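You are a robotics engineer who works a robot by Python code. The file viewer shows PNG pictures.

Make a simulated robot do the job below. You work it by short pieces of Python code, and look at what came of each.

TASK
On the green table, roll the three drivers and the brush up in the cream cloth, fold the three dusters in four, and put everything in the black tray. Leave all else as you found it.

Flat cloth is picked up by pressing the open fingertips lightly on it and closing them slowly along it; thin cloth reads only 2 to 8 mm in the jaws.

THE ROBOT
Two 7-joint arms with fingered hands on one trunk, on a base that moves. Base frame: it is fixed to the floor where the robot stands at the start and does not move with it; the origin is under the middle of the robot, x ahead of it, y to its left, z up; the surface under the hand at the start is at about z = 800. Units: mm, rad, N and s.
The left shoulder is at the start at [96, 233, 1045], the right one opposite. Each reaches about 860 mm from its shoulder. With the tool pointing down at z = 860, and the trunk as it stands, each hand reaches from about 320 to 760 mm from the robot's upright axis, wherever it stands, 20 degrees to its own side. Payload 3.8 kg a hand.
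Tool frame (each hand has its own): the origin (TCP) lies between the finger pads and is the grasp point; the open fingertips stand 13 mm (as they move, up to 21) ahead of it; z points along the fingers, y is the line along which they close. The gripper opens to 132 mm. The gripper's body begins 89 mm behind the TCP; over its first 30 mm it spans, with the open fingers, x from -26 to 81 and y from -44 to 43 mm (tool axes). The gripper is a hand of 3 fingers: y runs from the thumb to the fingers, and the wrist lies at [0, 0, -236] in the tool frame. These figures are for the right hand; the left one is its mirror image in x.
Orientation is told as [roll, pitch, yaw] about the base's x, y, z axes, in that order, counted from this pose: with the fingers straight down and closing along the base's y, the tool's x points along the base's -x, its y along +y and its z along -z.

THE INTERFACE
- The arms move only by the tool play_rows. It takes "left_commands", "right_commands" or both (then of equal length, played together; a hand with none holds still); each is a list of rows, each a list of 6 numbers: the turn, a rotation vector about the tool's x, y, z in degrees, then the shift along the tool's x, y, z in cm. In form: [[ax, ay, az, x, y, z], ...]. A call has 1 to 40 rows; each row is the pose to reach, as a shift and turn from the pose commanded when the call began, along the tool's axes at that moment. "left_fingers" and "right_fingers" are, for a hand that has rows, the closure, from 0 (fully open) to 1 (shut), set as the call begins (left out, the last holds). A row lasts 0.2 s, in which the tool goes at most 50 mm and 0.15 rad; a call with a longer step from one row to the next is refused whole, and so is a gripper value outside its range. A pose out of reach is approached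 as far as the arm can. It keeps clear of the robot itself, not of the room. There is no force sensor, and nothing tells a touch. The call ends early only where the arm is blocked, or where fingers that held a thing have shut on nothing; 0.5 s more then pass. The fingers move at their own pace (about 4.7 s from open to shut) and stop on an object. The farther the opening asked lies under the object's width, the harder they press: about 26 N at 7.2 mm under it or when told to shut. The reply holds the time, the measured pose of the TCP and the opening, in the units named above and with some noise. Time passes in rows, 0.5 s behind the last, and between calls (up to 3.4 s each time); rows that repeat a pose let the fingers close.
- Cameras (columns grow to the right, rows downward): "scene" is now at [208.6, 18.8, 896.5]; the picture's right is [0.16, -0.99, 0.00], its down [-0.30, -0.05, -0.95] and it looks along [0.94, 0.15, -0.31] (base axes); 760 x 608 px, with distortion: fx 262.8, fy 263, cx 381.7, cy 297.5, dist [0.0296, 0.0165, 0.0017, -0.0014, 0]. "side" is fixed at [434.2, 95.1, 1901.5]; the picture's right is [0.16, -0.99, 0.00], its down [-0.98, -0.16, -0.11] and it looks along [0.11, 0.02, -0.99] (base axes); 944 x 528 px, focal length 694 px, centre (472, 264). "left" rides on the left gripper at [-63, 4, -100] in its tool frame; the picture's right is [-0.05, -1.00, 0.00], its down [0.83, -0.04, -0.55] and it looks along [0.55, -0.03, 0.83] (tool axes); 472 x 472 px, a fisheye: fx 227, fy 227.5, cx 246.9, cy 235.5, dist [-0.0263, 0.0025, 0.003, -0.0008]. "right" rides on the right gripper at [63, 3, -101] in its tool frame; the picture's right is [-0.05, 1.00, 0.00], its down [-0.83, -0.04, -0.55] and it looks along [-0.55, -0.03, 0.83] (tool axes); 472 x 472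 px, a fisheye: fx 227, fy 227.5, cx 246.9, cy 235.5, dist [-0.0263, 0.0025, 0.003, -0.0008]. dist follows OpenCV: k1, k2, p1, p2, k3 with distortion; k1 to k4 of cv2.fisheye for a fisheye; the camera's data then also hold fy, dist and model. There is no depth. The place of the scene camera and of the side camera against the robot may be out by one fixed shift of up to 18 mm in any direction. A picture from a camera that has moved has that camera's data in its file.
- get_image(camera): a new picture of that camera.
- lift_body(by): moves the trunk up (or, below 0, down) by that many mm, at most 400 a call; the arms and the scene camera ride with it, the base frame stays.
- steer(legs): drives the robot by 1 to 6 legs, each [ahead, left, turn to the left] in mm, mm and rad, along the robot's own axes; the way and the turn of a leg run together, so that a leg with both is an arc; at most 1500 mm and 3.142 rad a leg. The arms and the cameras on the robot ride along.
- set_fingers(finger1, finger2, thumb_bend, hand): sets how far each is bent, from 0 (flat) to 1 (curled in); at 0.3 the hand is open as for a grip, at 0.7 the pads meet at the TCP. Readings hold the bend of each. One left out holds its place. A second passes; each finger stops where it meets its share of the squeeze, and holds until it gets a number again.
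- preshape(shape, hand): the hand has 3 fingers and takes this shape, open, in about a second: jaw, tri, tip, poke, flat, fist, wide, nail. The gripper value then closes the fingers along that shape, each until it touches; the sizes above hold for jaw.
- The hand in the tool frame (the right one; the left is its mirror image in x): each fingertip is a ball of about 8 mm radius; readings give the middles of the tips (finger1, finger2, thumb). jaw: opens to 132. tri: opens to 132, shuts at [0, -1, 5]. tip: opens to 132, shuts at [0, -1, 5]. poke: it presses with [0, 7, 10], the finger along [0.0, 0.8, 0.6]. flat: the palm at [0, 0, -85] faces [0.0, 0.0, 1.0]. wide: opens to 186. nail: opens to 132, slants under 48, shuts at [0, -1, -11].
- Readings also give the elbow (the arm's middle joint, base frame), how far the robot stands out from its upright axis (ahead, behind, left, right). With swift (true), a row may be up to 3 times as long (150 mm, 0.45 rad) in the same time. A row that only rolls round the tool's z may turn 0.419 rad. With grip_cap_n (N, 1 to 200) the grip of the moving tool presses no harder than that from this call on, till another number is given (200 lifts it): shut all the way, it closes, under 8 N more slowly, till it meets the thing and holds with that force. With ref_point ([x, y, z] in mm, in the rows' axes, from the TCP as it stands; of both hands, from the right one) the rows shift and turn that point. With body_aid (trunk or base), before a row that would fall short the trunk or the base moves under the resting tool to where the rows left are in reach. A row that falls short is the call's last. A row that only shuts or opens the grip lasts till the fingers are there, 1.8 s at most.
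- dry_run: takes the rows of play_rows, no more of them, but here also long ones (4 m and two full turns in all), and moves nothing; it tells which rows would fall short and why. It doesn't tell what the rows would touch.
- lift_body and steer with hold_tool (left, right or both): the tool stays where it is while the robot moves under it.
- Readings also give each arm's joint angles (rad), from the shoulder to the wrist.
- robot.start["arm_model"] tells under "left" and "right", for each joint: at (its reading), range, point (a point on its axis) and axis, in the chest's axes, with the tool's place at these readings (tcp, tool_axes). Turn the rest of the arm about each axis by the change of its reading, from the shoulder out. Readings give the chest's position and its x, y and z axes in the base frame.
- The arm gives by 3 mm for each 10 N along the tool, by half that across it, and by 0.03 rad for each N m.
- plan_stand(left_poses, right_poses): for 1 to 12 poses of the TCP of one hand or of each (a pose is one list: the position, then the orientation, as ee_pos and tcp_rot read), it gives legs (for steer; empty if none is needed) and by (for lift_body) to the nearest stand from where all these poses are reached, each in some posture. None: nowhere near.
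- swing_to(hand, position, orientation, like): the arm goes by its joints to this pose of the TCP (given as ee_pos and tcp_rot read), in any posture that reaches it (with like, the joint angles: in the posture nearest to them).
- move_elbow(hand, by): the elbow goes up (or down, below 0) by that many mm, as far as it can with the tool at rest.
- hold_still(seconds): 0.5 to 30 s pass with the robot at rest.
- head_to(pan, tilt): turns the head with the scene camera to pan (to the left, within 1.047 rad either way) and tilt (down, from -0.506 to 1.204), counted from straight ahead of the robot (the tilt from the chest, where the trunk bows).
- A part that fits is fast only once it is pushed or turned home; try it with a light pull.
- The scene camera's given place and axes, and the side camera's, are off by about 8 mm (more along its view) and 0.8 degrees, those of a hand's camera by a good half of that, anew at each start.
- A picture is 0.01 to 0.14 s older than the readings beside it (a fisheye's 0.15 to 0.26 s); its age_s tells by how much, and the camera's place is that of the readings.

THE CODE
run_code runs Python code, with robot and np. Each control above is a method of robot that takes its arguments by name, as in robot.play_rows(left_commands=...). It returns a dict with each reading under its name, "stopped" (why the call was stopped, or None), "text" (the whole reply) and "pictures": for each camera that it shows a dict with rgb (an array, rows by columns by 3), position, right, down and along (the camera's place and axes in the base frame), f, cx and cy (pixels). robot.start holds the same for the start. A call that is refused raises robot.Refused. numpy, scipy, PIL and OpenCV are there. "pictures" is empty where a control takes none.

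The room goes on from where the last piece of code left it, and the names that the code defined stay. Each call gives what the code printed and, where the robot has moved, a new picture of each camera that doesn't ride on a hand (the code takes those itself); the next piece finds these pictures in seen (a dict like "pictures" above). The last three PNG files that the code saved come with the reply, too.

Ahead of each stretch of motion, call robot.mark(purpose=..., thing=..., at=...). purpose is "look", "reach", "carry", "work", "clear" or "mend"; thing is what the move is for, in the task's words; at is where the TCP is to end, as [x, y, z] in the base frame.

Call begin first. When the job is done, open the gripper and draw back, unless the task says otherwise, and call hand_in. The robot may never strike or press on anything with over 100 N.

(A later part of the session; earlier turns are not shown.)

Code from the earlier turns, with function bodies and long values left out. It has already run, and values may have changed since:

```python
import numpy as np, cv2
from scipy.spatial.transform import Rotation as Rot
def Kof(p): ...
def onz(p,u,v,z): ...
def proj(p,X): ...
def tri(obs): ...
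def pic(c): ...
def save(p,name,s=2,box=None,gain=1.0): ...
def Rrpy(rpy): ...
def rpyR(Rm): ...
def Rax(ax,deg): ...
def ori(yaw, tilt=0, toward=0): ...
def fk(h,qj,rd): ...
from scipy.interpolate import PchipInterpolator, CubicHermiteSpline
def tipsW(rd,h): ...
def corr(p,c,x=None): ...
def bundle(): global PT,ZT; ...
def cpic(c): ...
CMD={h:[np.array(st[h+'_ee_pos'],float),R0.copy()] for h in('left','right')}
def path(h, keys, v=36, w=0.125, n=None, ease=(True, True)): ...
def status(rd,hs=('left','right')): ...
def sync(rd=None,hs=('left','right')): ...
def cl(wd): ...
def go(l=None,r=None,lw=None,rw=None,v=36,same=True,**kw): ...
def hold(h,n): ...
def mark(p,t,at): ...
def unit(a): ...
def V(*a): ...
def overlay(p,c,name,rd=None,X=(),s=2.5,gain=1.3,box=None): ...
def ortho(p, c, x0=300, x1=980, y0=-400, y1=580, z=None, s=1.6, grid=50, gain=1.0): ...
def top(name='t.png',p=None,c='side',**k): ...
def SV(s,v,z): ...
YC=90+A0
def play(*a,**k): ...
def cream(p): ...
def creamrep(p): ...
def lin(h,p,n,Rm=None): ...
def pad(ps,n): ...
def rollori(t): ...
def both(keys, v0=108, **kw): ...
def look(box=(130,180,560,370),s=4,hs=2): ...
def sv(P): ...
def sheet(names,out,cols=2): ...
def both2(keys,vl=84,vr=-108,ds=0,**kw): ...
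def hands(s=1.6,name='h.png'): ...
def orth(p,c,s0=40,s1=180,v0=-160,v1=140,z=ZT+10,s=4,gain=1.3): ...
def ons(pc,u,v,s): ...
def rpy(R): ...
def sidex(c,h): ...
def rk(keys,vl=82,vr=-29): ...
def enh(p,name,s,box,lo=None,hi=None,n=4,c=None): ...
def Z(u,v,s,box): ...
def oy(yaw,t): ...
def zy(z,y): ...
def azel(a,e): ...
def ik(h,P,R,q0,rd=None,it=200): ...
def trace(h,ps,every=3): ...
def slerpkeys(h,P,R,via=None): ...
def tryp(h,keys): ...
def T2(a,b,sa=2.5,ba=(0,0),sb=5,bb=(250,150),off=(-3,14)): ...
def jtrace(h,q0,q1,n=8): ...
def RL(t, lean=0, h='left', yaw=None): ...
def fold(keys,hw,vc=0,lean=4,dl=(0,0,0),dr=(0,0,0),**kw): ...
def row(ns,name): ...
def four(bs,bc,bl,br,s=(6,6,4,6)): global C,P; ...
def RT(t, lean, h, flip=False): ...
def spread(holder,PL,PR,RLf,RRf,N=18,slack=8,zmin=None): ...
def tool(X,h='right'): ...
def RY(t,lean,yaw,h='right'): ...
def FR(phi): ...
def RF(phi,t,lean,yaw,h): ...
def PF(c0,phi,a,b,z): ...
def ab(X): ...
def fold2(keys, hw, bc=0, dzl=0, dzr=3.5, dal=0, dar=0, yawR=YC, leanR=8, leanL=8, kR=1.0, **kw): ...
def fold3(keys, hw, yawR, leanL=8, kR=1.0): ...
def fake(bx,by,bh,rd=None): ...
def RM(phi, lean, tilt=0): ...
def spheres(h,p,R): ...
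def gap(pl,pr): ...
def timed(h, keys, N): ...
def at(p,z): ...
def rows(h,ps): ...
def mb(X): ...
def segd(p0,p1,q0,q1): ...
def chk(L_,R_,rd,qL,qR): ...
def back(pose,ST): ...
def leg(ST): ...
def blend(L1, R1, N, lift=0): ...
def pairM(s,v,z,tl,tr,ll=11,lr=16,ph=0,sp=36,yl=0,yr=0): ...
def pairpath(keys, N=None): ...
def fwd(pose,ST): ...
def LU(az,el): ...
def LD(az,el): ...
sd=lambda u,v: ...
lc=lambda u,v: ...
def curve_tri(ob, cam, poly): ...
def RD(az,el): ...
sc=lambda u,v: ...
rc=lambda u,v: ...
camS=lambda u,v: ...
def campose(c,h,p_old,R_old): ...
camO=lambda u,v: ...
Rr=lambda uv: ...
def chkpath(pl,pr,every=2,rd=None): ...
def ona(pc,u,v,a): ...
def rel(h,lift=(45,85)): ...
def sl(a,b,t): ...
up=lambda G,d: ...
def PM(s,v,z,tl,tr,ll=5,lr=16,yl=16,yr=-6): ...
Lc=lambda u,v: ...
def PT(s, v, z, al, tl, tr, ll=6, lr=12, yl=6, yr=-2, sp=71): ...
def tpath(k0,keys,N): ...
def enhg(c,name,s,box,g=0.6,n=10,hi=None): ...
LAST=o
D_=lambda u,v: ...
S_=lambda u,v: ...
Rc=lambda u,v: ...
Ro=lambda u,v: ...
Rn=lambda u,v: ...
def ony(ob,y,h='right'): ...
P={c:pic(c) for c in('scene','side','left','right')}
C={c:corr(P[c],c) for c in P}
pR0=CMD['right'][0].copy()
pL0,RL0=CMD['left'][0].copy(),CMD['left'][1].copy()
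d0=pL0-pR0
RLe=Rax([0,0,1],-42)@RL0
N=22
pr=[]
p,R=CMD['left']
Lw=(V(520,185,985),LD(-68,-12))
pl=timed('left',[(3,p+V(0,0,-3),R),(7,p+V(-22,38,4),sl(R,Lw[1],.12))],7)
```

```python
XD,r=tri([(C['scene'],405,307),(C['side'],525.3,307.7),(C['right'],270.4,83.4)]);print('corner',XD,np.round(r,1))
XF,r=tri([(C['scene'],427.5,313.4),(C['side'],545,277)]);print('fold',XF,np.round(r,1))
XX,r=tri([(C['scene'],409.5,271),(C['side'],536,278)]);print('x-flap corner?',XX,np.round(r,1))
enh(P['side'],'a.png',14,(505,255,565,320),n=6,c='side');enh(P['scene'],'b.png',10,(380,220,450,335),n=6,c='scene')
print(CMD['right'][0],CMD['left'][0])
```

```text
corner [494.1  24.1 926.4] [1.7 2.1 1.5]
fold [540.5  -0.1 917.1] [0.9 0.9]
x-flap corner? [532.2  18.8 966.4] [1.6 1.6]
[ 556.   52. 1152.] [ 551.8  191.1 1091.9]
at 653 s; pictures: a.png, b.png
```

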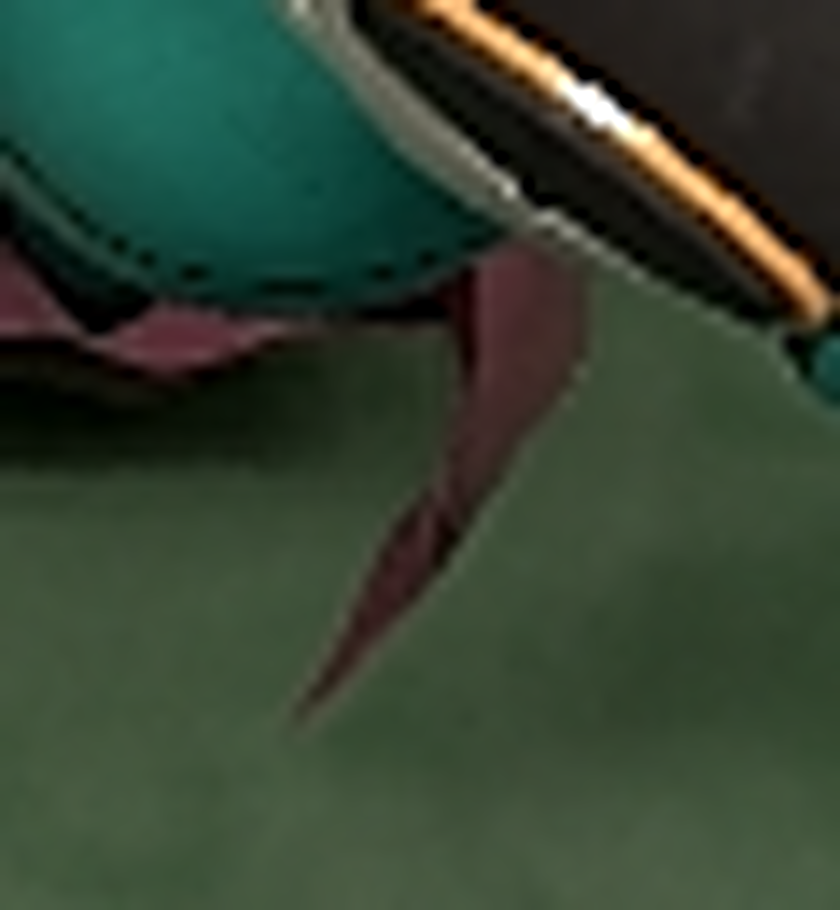

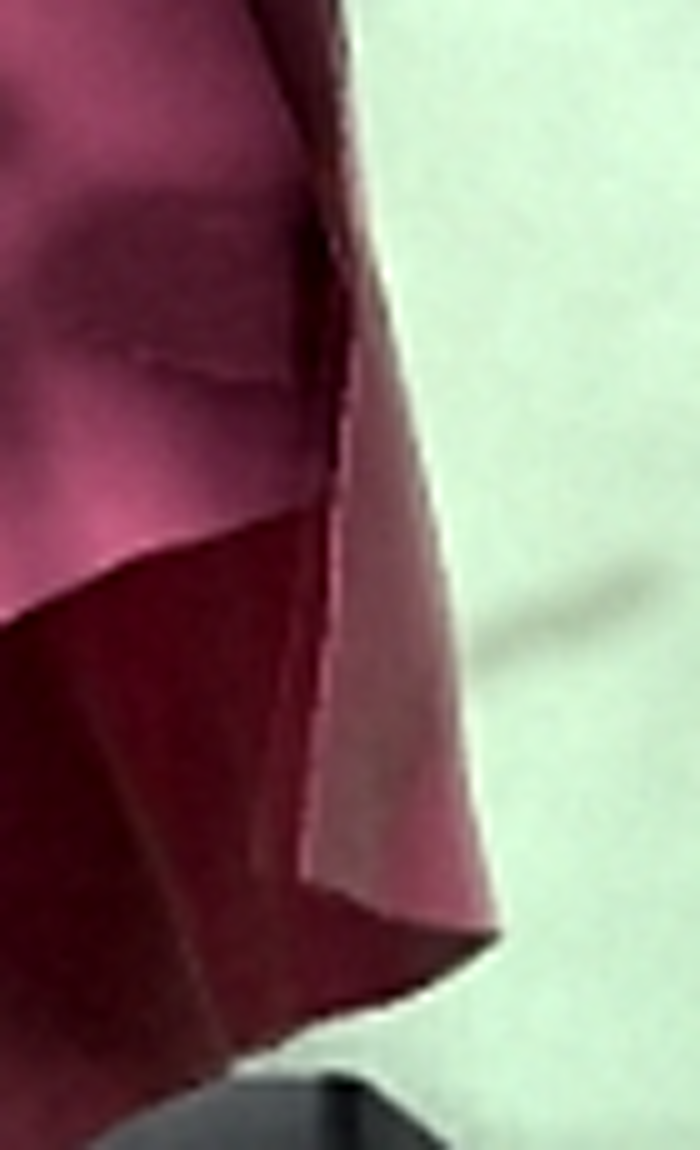

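```python
th=-44;Rz=Rax([0,0,1],th);pR0,RR0=CMD['right'][0].copy(),CMD['right'][1].copy();PRn=V(572,62,1152)
XDn=PRn+Rz@(XD-pR0);Rg=LU(152+th-180,-15);g=XDn+Rg@V(-17,0,12);pre=g-50*Rg[:,2];print(XDn,g,pre)
p,R=CMD['left'];print(np.degrees(Rot.from_matrix(Rg@R.T).magnitude()))
N=12
pr=timed('right',[(2,pR0+(PRn-pR0)*.1,Rax([0,0,1],th*.1)@RR0),(8.5,pR0+(PRn-pR0)*.87,Rax([0,0,1],th*.87)@RR0),(N,PRn,Rz@RR0)],N)
pl=timed('left',[(6,V(500,180,1015),sl(R,Rg,.6)),(N,pre,Rg)],N)
chkpath(pl,pr,3);o=play(pl,pr,dry=True)
if 'every row' in o['text']:
    mark('mend','pink duster: second corner',pre)
    o=play(pl,pr,lw=26)
```

```text
[508.1  85.  926.4] [513.   69.8 939.7] [498.1 115.7 952.7]
55.689627835307924
2 d 173 Lq4 2.26 q6 0.59 e 0.000 | Rq4 1.00 e 0.000 | arms 356 hands 116 q7 [-1.1 -1.2] Rq6 -1.84
5 d 195 Lq4 2.29 q6 0.36 e 0.000 | Rq4 0.95 e 0.000 | arms 385 hands 146 q7 [-1.9 -0.9] Rq6 -1.84
8 d 208 Lq4 2.23 q6 0.35 e 0.000 | Rq4 0.89 e 0.000 | arms 392 hands 150 q7 [-2.5 -0.8] Rq6 -1.85
11 d 219 Lq4 2.18 q6 0.36 e 0.000 | Rq4 0.87 e 0.000 | arms 383 hands 144 q7 [-2.6 -0.7] Rq6 -1.86
every row is in reach
left fingertips at the last pose, as now bent (base frame): [[522.0, 115.0, 963.0], [520.0, 121.0, 940.0], [475.0, 104.0, 952.0]]
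right fingertips at the last pose, as now bent (base frame): [[560.0, 60.0, 1147.0], [584.0, 66.0, 1147.0], [572.0, 58.0, 1148.0]]
left [497.8, 115.0, 952.9] err [-0.3 -0.7  0.2] [-0.1  0.1 -0.1] w 25.2 tips [[-11.9, 20.8, 5.3], [11.9, 21.8, 4.7], [0.7, -22.2, 4.4]] q [1.45, 1.54, -0.94, 2.18, -0.55, 0.35, -2.66]
right [570.9, 61.5, 1152.5] err [-1.1 -0.5  0.5] [-0.1 -0.   0. ] w 0.0 tips [[11.8, -0.3, 3.6], [-12.3, 1.6, 5.7], [0.7, -3.5, 4.3]] q [2.79, 0.6, -1.56, 0.87, 2.07, -1.87, -0.69]
at 656 s; pictures: scene, side
```

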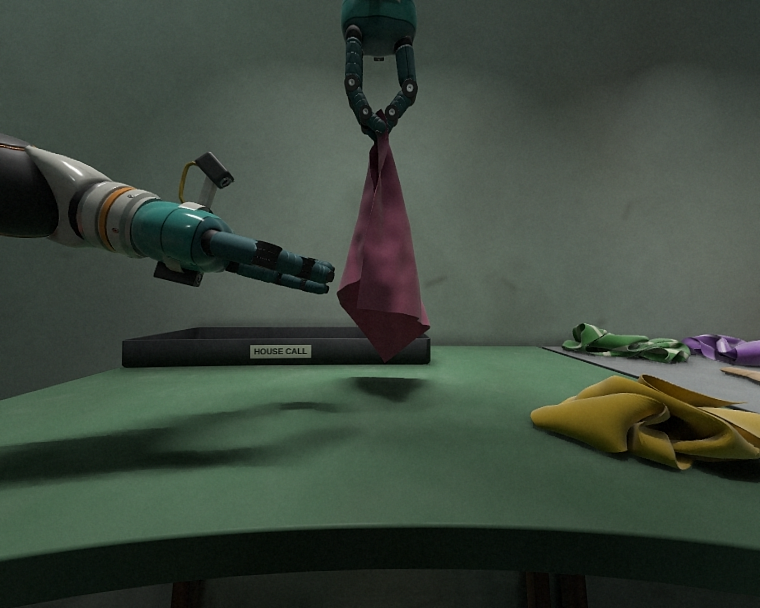

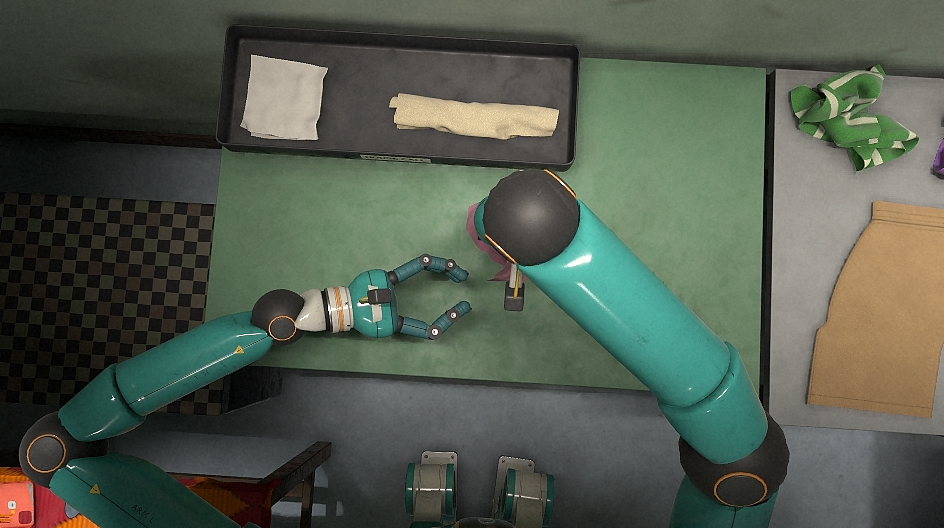

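```python
four((440,230,560,330),(290,220,420,350),(160,100,330,320),(170,50,330,250),s=(7,7,4.5,4.5))
for c in C: print(c,proj(C[c],XDn))
```

```text
scene [[349.8 304.8]]
side [[483.  289.7]]
left [[245.  217.6]]
right [[272.5  84.2]]
at 656 s; pictures: a.png, b.png
```

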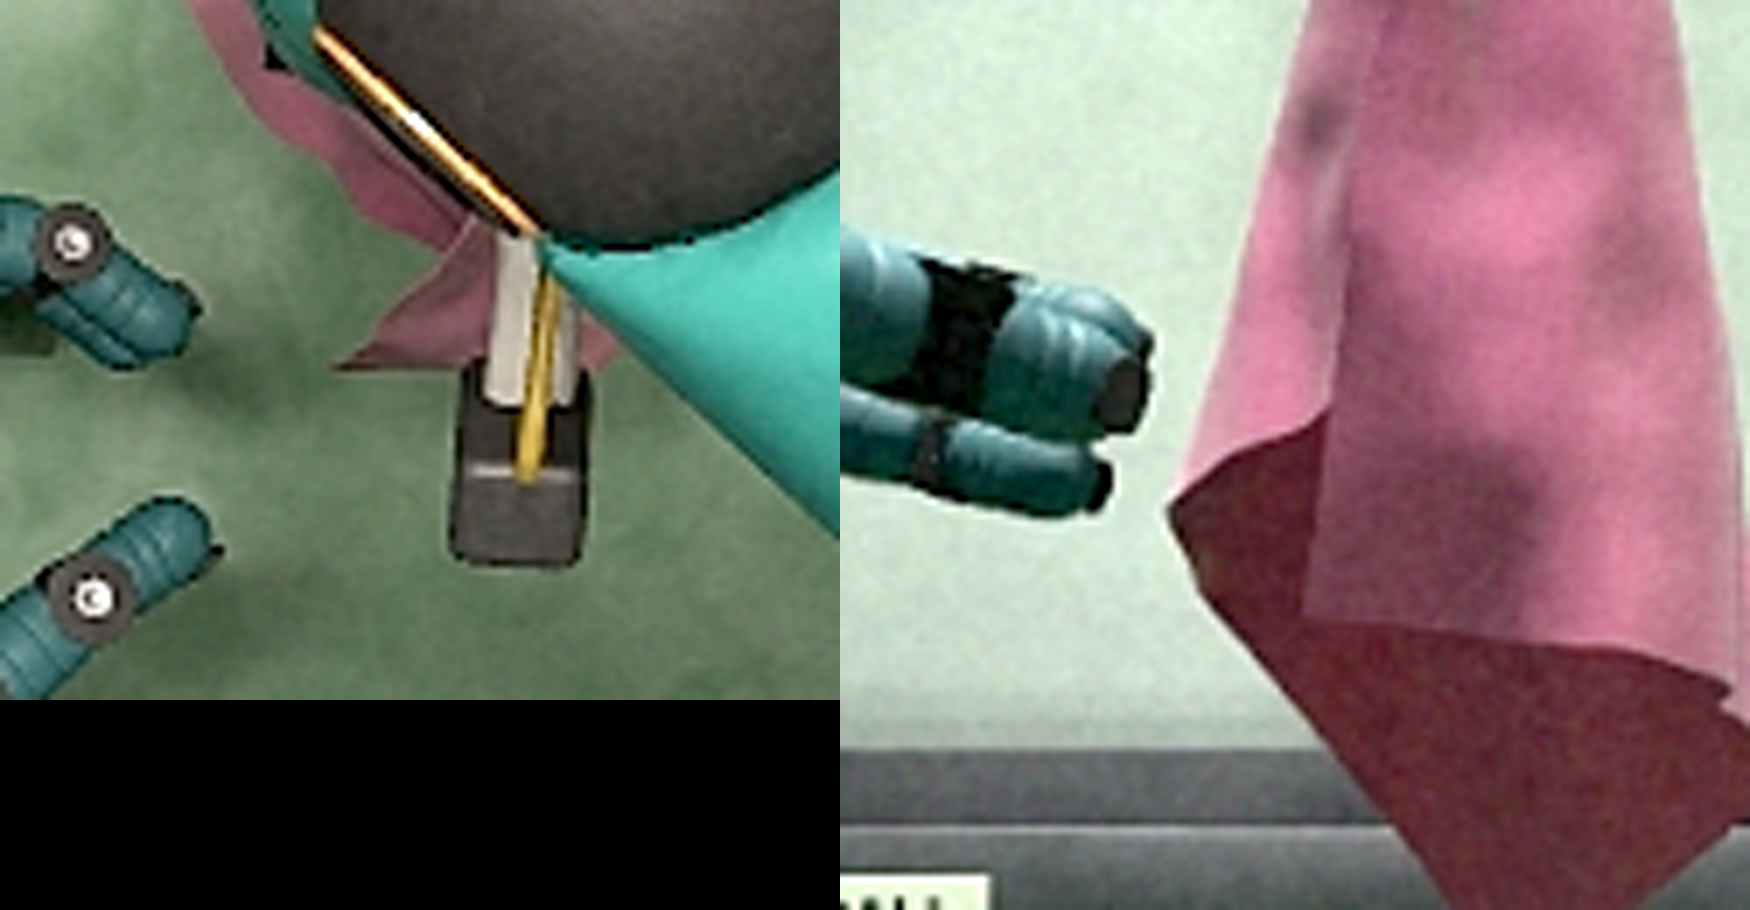

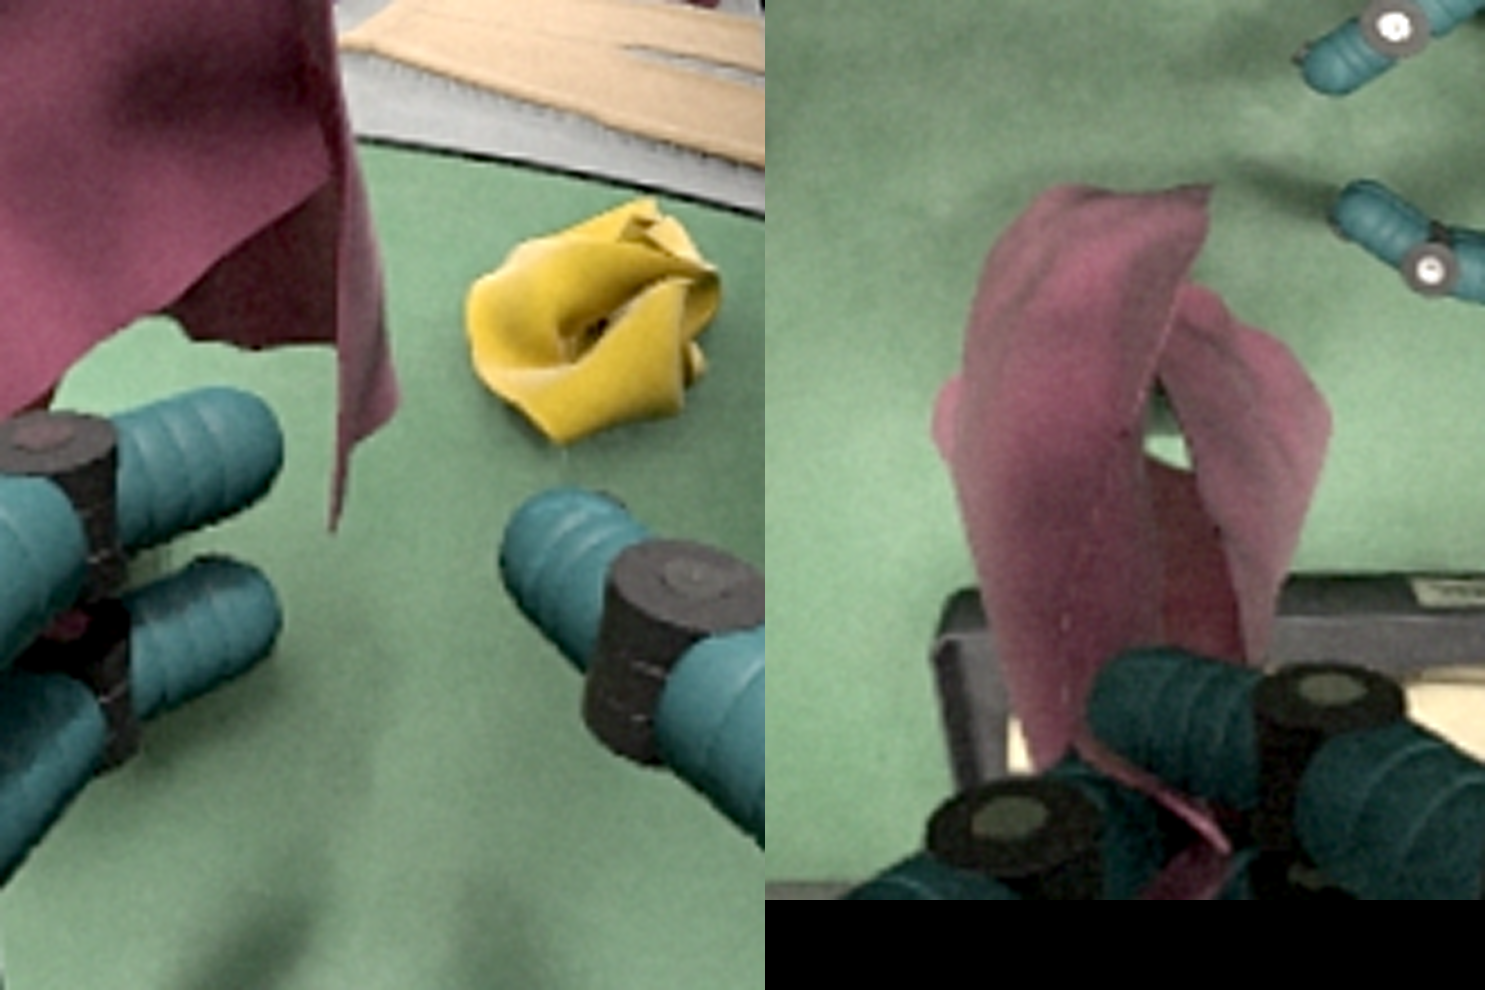

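```python
XD,r=tri([(C['scene'],355.7,307.1),(C['side'],486.7,282.3),(C['left'],233.2,218.5)]);print('corner',XD,tool(XD,'left'),np.round(r,1))
XD2,r=tri([(C['scene'],355.7,307.1),(C['left'],233.2,218.5)]);print('corner',XD2,tool(XD2,'left'),np.round(r,1))
camS=lambda u,v:(C['scene'],*Z(u-840,v,7,(290,220)));Lc=lambda u,v:(C['left'],*Z(u,v,4.5,(160,100)))
for uv in [(335,440),(337,350),(340,250)]:
    X,r=curve_tri(Lc(*uv),camS,[(1303,613),(1322,460),(1335,350),(1355,180),(1385,20)]);print('free',tool(X,'left'),r)
for uv in [(345,480),(352,445),(385,425)]:
    X,r=curve_tri(Lc(*uv),camS,[(1303,613),(1450,632),(1630,650),(1730,690)]);print('bottom',tool(X,'left'),r)
```

```text
corner [518.8  81.6 921.8] [20.2  9.7 44.9] [2.  0.9 2.5]
corner [517.9  81.8 922. ] [20.2  8.9 44.4] [2.2 2.2]
free [ 5.1  9.1 43.7] 0.0
free [-10.4   9.3  41.5] 0.0
free [-26.1   9.3  39.4] 0.2
bottom [17.3  7.5 54.2] 0.0
bottom [15.7  6.8 65. ] 0.1
bottom [14.6  1.  72.6] 0.0
at 656 s; pictures: none, as the robot has not moved
```

```python
p0,R0_=np.array(LAST['left_ee_pos']),CMD['left'][1];G=p0+R0_@V(0,8.5,54)
pl=path('left',[(p0+R0_@V(0,7.5,26),R0_,16),(G,R0_,13)]);print(len(pl))
mark('mend','pink duster: second corner',G)
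o=play(pl,None,lw=20)
four((450,240,550,330),(320,250,420,340),(180,120,320,320),(200,50,340,200),s=(8,8,5,5))
```

```text
4
left [522.2, 66.8, 939.0] err [ 0.2 -1.2  0.1] [-0.   0.1 -0. ] w 20.4 tips [[-11.6, 17.7, 5.4], [12.0, 18.4, 4.8], [0.0, -18.8, 4.0]] q [1.65, 1.38, -1.15, 2.12, -0.74, 0.25, -2.48]
at 658 s; pictures: scene, side, a.png, b.png
```

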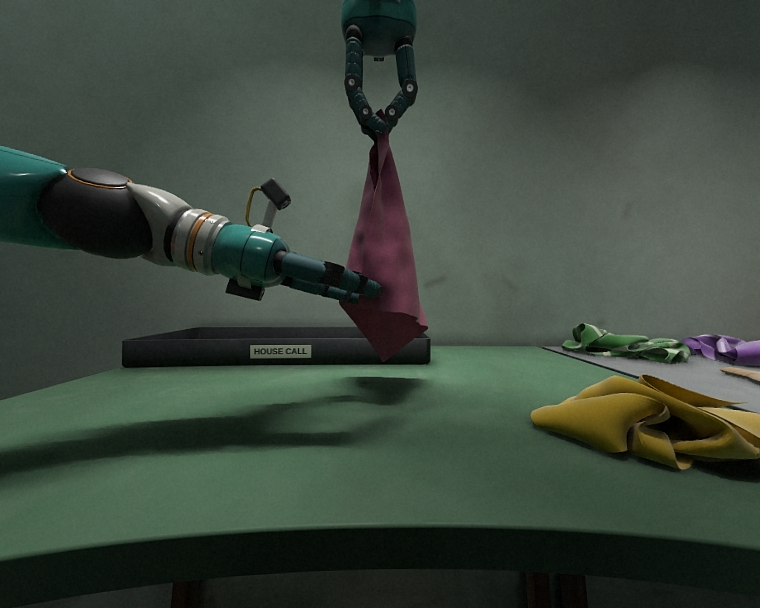

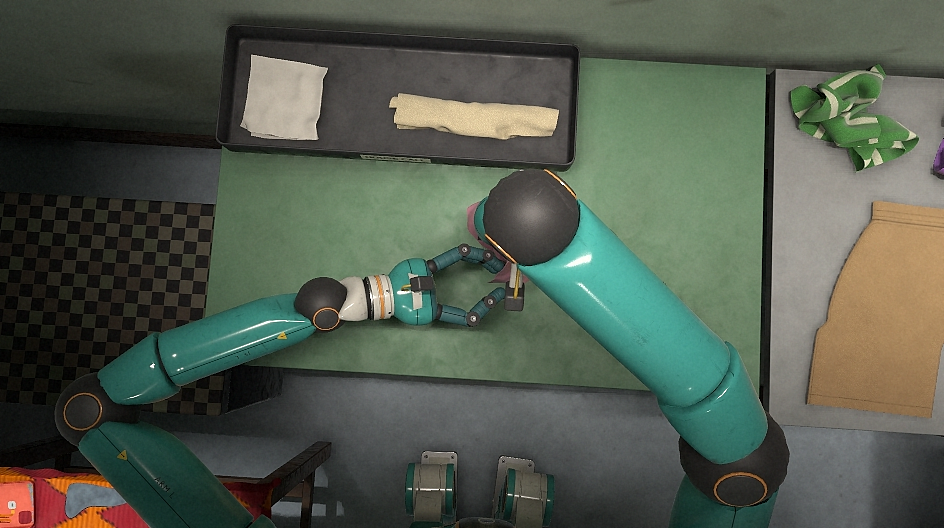

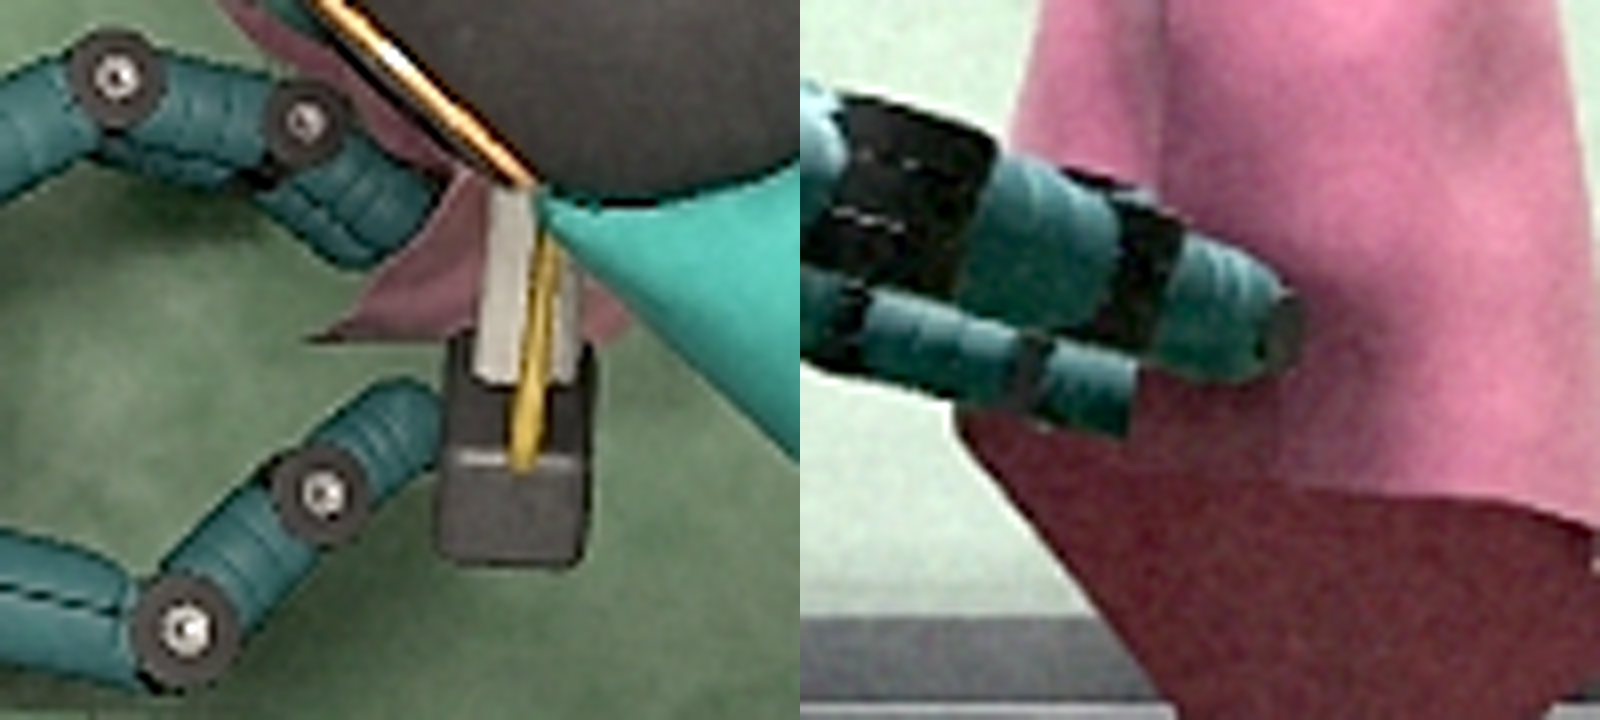

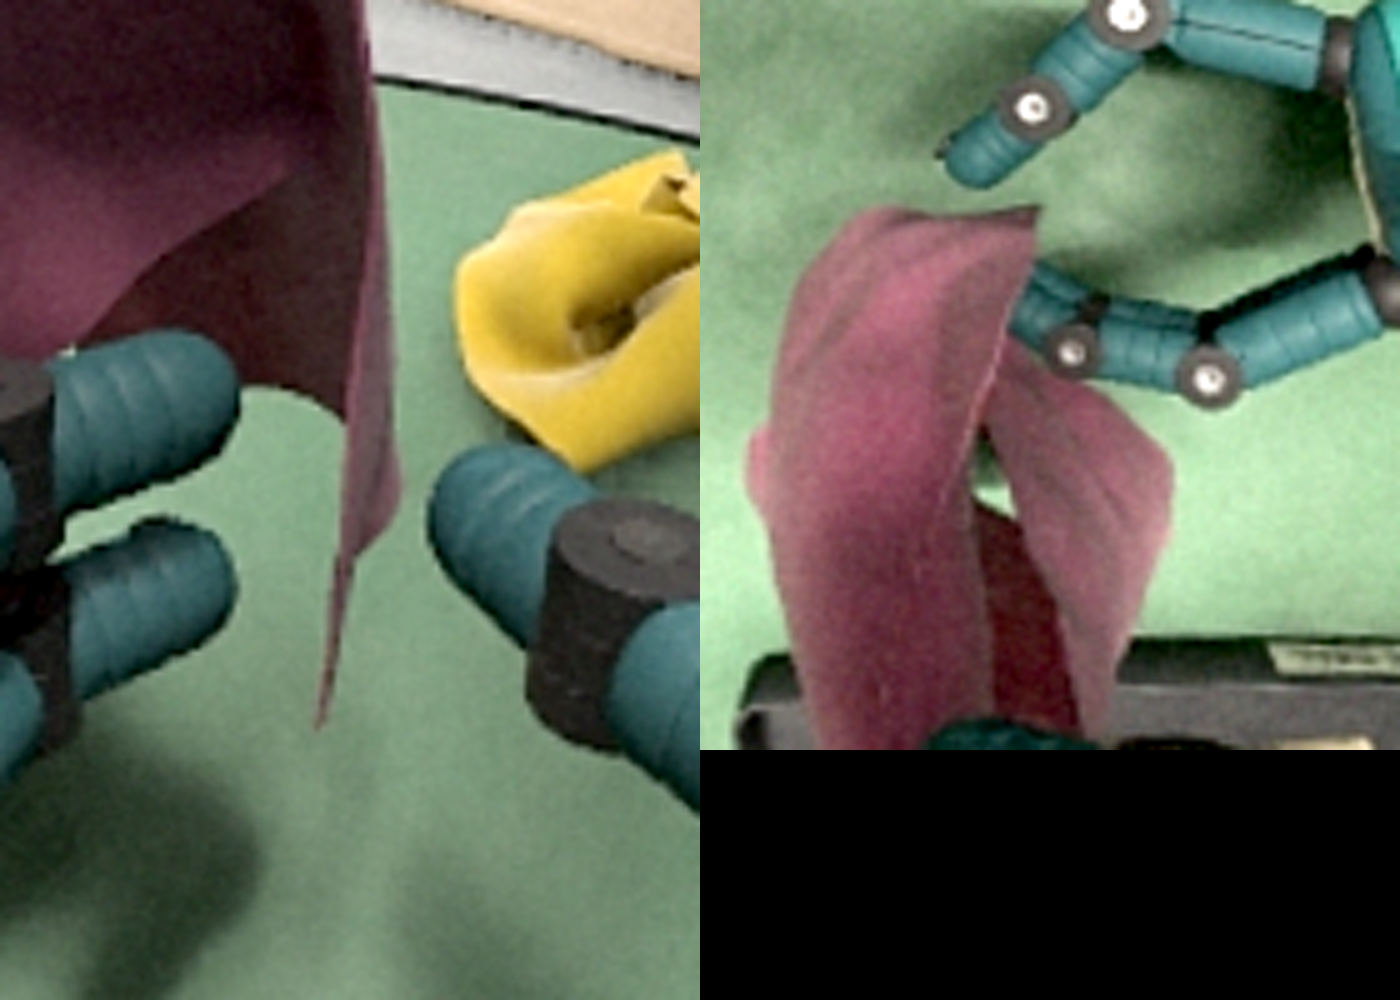

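```python
o=play([tuple(CMD['left'])]*5,None,lw=0,grip_cap_n=20)
phi=6;c0=SV(108,4,0)
def HL_(t,lean=8,dy=0): return RF(phi,t,lean,YC+phi-180+dy,'left')
def HR_(t,lean=58,dy=0):
    A,B=FR(phi);return Rax([0,0,1],dy)@Rax(B,t)@Rax(A,lean)@ori(YC+phi-180)
PLf=PF(c0,phi,0,104,1062);PRf=PF(c0,phi,0,-104,1065.5);RLf=HL_(-26);RRf=HR_(-22)
print(np.round(RLf,2),np.round(RRf,2),np.degrees([Rot.from_matrix(a@b.T).magnitude() for a,b in[(CMD['left'][1],RLf),(CMD['right'][1],RRf)]]))
pl,pr=spread('right',PLf,PRf,RLf,RRf,N=18,slack=10);chkpath(pl,pr,2);trace('left',pl,3);print([np.round(p[0]) for p in pr[::4]],[np.round(p[0]) for p in pl[::4]])
o=play(pl,pr,dry=True)
```

```text
left [521.9, 67.1, 939.4] err [-0.1 -0.9  0.5] [-0.   0.1 -0.1] w 0.0 tips [[-12.0, 3.9, 5.1], [12.2, 2.7, 5.6], [0.3, -6.0, 4.2]] q [1.65, 1.38, -1.15, 2.12, -0.74, 0.25, -2.48]
[[-0.1  0.9  0.5]
 [ 1.   0.2 -0.1]
 [-0.1  0.4 -0.9]] [[-0.4  0.9  0. ]
 [ 0.5  0.2  0.9]
 [ 0.8  0.4 -0.5]] [70.1 95.1]
1 d 214 Lq4 2.16 q6 0.27 e 0.000 | Rq4 0.89 e 0.000 | arms 353 hands 115 q7 [-2.4 -0.6] Rq6 -1.85
3 d 210 Lq4 2.19 q6 0.34 e 0.000 | Rq4 0.95 e 0.000 | arms 356 hands 118 q7 [-2.2 -0.5] Rq6 -1.82
5 d 207 Lq4 2.22 q6 0.49 e 0.000 | Rq4 1.05 e 0.000 | arms 361 hands 122 q7 [-2.  -0.3] Rq6 -1.75
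7 d 204 Lq4 2.22 q6 0.70 e 0.000 | Rq4 1.18 e 0.000 | arms 365 hands 127 q7 [-1.9 -0.2] Rq6 -1.64
9 d 203 Lq4 2.20 q6 0.91 e 0.000 | Rq4 1.35 e 0.000 | arms 369 hands 133 q7 [-1.8 -0. ] Rq6 -1.48
11 d 203 Lq4 2.17 q6 1.11 e 0.000 | Rq4 1.52 e 0.000 | arms 371 hands 139 q7 [-1.8  0.1] Rq6 -1.29
13 d 203 Lq4 2.14 q6 1.28 e 0.000 | Rq4 1.70 e 0.000 | arms 371 hands 144 q7 [-1.8  0.2] Rq6 -1.10
15 d 205 Lq4 2.11 q6 1.40 e 0.000 | Rq4 1.84 e 0.000 | arms 370 hands 149 q7 [-1.8  0.3] Rq6 -0.91
17 d 208 Lq4 2.10 q6 1.48 e 0.000 | Rq4 1.94 e 0.000 | arms 371 hands 154 q7 [-1.8  0.3] Rq6 -0.77
2 [1.91, 1.5, -1.35, 2.18, -0.87, 0.3, -2.29] 0.0 elbow [ 264.  533. 1085.] wrist [ 440.  295. 1042.]
5 [2.19, 1.58, -1.5, 2.22, -1.09, 0.49, -2.02] 0.0 elbow [ 241.  535. 1128.] wrist [ 423.  299. 1103.]
8 [2.38, 1.6, -1.49, 2.21, -1.2, 0.81, -1.87] 0.0 elbow [ 231.  531. 1153.] wrist [ 406.  290. 1169.]
11 [2.54, 1.54, -1.46, 2.17, -1.24, 1.11, -1.8] 0.0 elbow [ 237.  518. 1177.] wrist [ 393.  266. 1225.]
14 [2.65, 1.46, -1.46, 2.13, -1.28, 1.35, -1.78] 0.0 elbow [ 250.  498. 1200.] wrist [ 383.  236. 1259.]
17 [2.71, 1.39, -1.48, 2.1, -1.31, 1.48, -1.77] 0.0 elbow [ 259.  481. 1216.] wrist [ 378.  212. 1272.]
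[array([ 571.,   58., 1152.]), array([ 565.,   35., 1150.]), array([ 554.,   11., 1138.]), array([ 539.,   -3., 1109.]), array([ 525.,   -5., 1073.])] [array([520.,  74., 943.]), array([509., 110., 964.]), array([ 497.,  151., 1001.]), array([ 489.,  181., 1038.]), array([ 485.,  196., 1059.])]
every row is in reach
left fingertips at the last pose, as now bent (base frame): [[491.0, 187.0, 1061.0], [489.0, 210.0, 1057.0], [481.0, 197.0, 1056.0]]
right fingertips at the last pose, as now bent (base frame): [[517.0, 3.0, 1073.0], [529.0, -6.0, 1054.0], [519.0, -3.0, 1062.0]]
at 661 s; pictures: scene, side
```

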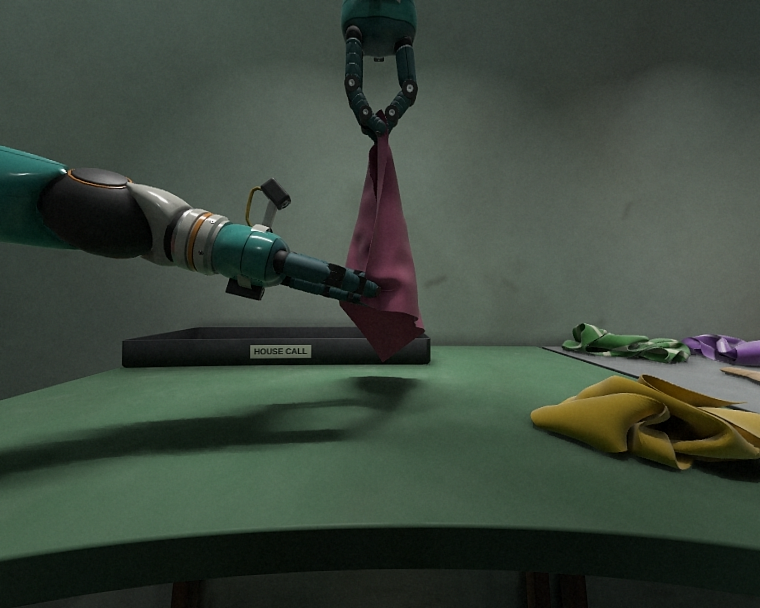

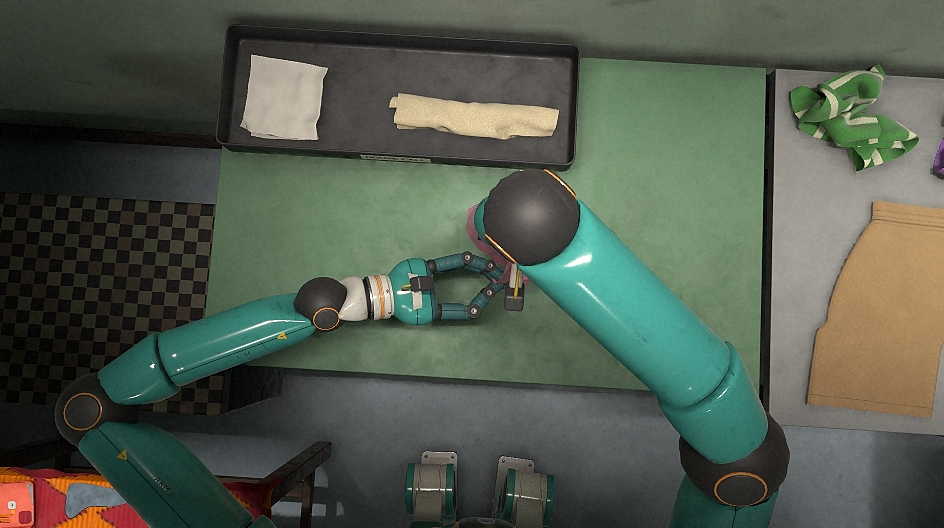

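```python
mark('mend','pink duster: spread it by two corners',PRf)
o=play(pl,pr)
```

```text
left [484.4, 198.5, 1062.5] err [-0.5 -0.3  0.5] [ 0.1 -0.1  0.1] w 0.0 tips [[-12.0, 2.5, 5.7], [12.4, 2.1, 6.5], [0.0, -4.1, 3.6]] q [2.65, 1.38, -1.41, 2.1, -1.33, 1.51, -1.75]
right [521.6, -6.6, 1066.2] err [-1.2 -0.8  0.7] [-0.3  0.2 -0.1] w 0.0 tips [[11.8, -0.3, 3.6], [-12.3, 1.6, 5.7], [0.7, -3.5, 4.3]] q [2.27, 1.53, -1.4, 1.95, 2.57, -0.79, 0.38]
at 665 s; pictures: scene, side
```

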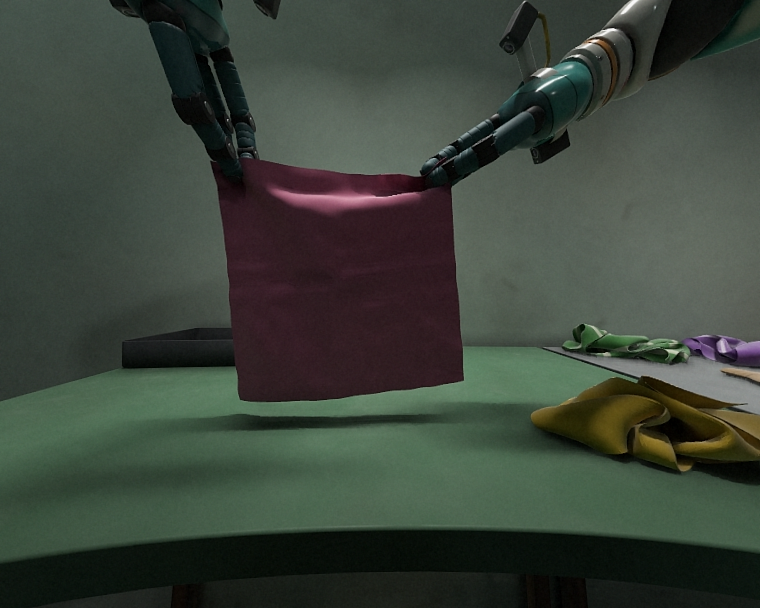

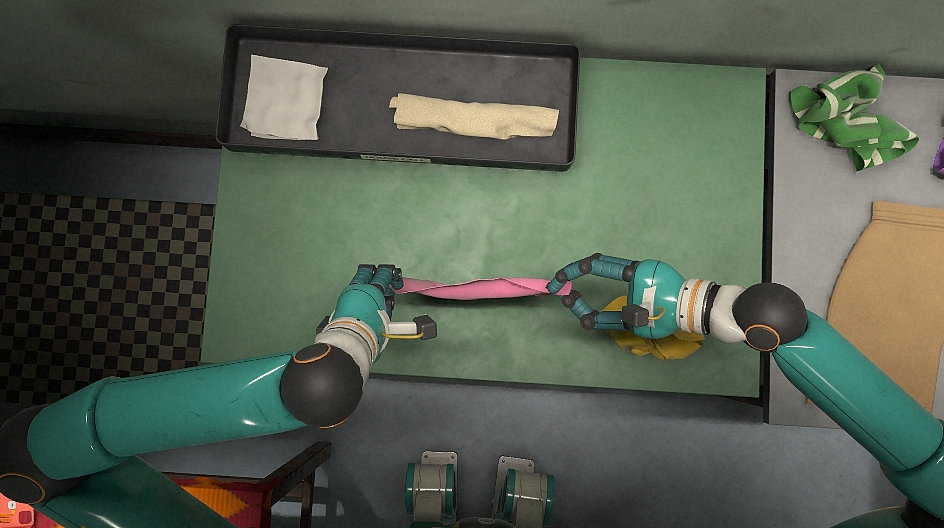

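```python
four((360,220,620,360),(150,120,560,450),(60,60,420,420),(60,60,420,420),s=(3.3,2.2,2.3,2.3))
```

```text
at 668 s; pictures: a.png, b.png
```

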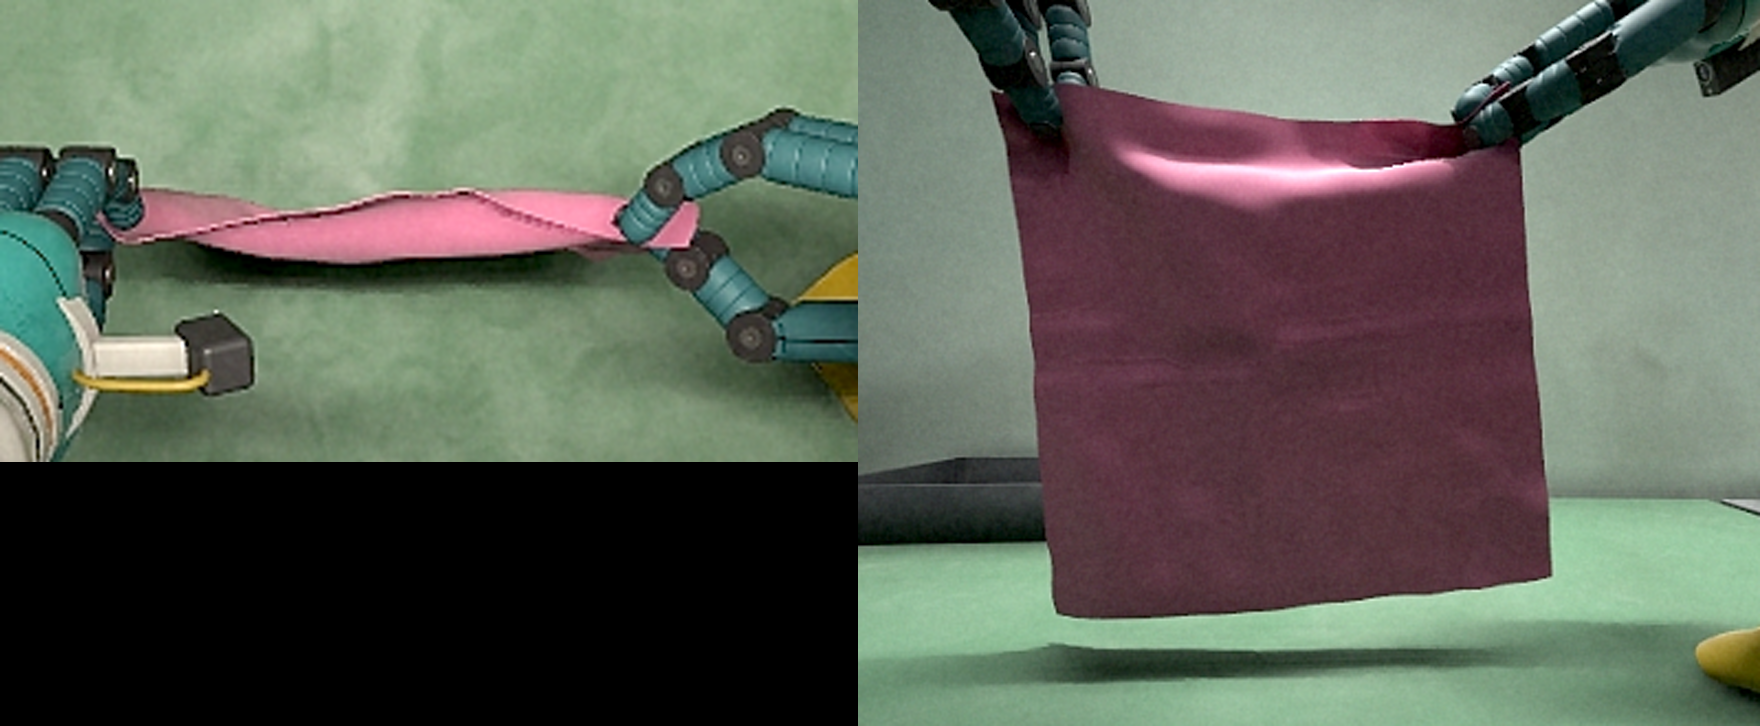

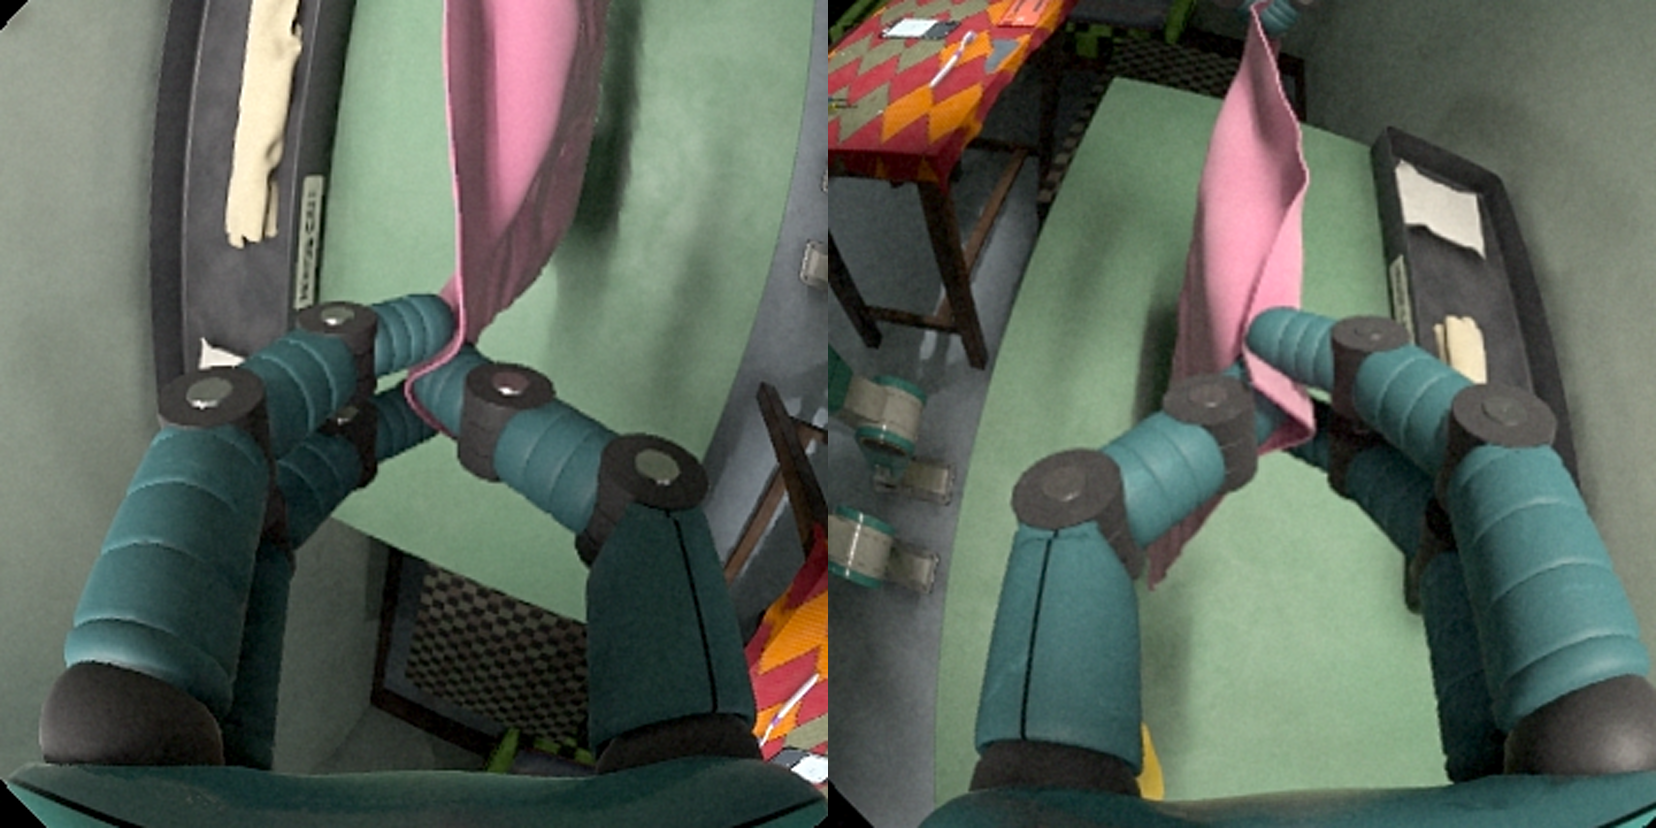

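```python
A_,B_=FR(phi);S_=lambda u,v:(C['scene'],*Z(u-858,v,2.2,(150,120)))
BR,r=tri([S_(1552,576),(C['right'],*Z(1153-828,590,2.3,(60,60)))]);print('BR',ab(BR),r)
for uv in [(1055,612),(1120,618),(1300,604),(1450,590),(1552,576)]: print(uv,ona(*S_(*uv),0),ona(*S_(*uv),20))
for uv in [(992,92),(1090,87),(1300,120),(1455,125),(1520,145),(1030,330),(1530,330)]: print(uv,ona(*S_(*uv),0))
print([ab(t) for t in tipsW(LAST,'left')],[ab(t) for t in tipsW(LAST,'right')])
```

```text
BR [  -2.4 -136.7  843.5] [2.59359946996931, 2.5935994699692837]
(1055, 612) [  0.   97.9 833.9] [ 20.  106.  826.6]
(1120, 618) [  0.   69.6 829.6] [ 20.   75.7 822. ]
(1300, 604) [ -0.  -13.5 832.3] [ 20.  -13.2 824.9]
(1450, 590) [  0.  -87.8 836.5] [ 20.  -92.8 829.4]
(1552, 576) [   0.  -140.5  842.1] [  20.  -149.3  835.3]
(992, 92) [  -0.   123.6 1069.6]
(1090, 87) [  -0.    82.5 1075.2]
(1300, 120) [  -0.   -13.  1066.3]
(1455, 125) [   0.   -89.4 1067.8]
(1520, 145) [   0.  -122.8 1059.4]
(1030, 330) [ -0.  109.5 963.3]
(1530, 330) [   0.  -128.8  966.7]
[array([   3.4,   91.2, 1060. ]), array([   4.9,  115.2, 1056.1]), array([  -2.7,  103.3, 1057.5])] [array([  -4.6,  -95.3, 1073.6]), array([   5.1, -106.3, 1054.3]), array([  -4. , -100.6, 1063.3])]
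at 668 s; pictures: none, as the robot has not moved
```

```python
def foldF(keys,hw):
    # keys: (a,z,tilt,speed,bc,daR,dzR,tiltR,leanR)
    L_=[(PF(c0,phi,k[0],k[4]+hw,k[1]),HL_(k[2]),k[3]) for k in keys]
    R_=[(PF(c0,phi,k[0]+k[5],k[4]-hw,k[1]+k[6]),HR_(k[7],k[8]),k[3]) for k in keys]
    N=max(len(path('left',L_)),len(path('right',R_)))
    return path('left',L_,n=N),path('right',R_,n=N)
keys=[(8,1047,-26,11,0,0,-8,-22,59),(48,1030,-24,17,0,0,-9.5,-21,60),(90,1011,-21,18,0,-2,-9,-19,60),(132,969,-17,20,0,-4,-9,-16,60),(172,929,-12,18,0,-5,-8.5,-13,60)]
pl,pr=foldF(keys,104.5);print(len(pl));chkpath(pl,pr,4)
o=play(pl,pr,dry=True)
if 'every row' in o['text']:
    mark('mend','pink duster: lay its lower half down for the first fold',pr[-1][0])
    o=play(pl,pr)
    P={c:pic(c) for c in('scene','side','left','right')};C={c:corr(P[c],c) for c in P}
    enh(P['side'],'a.png',4,(350,120,610,340),n=3,c='side');enh(P['scene'],'b.png',3,(200,230,520,470),n=3,c='scene')
```

```text
14
3 d 210 Lq4 2.02 q6 1.44 e 0.000 | Rq4 1.88 e 0.000 | arms 374 hands 153 q7 [-1.8  0.2] Rq6 -0.75
7 d 209 Lq4 1.79 q6 1.40 e 0.000 | Rq4 1.59 e 0.000 | arms 376 hands 155 q7 [-2.   0.1] Rq6 -0.85
11 d 209 Lq4 1.54 q6 1.35 e 0.000 | Rq4 1.27 e 0.000 | arms 378 hands 157 q7 [-2.2  0. ] Rq6 -0.97
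13 d 209 Lq4 1.40 q6 1.35 e 0.000 | Rq4 1.10 e 0.000 | arms 380 hands 158 q7 [-2.2 -0. ] Rq6 -1.04
every row is in reach
left fingertips at the last pose, as now bent (base frame): [[659.0, 218.0, 927.0], [655.0, 242.0, 922.0], [651.0, 229.0, 925.0]]
right fingertips at the last pose, as now bent (base frame): [[683.0, 33.0, 929.0], [691.0, 24.0, 908.0], [682.0, 27.0, 918.0]]
left [653.5, 230.2, 929.0] err [-0.5 -0.4  0. ] [ 0.2 -0.2 -0.2] w 0.0 tips [[-11.8, 2.9, 5.6], [12.4, 2.1, 6.5], [0.0, -4.1, 3.6]] q [2.28, 1.09, -1.52, 1.41, -1.36, 1.37, -2.25]
right [686.2, 24.2, 920.3] err [-0.9  0.  -0.2] [ 0.1  0.2 -0.1] w 0.0 tips [[11.8, -0.3, 3.6], [-12.3, 1.6, 5.7], [0.7, -3.5, 4.3]] q [1.85, 0.97, -1.13, 1.11, 2.47, -1.1, 0.08]
at 679 s; pictures: scene, side, a.png, b.png
```

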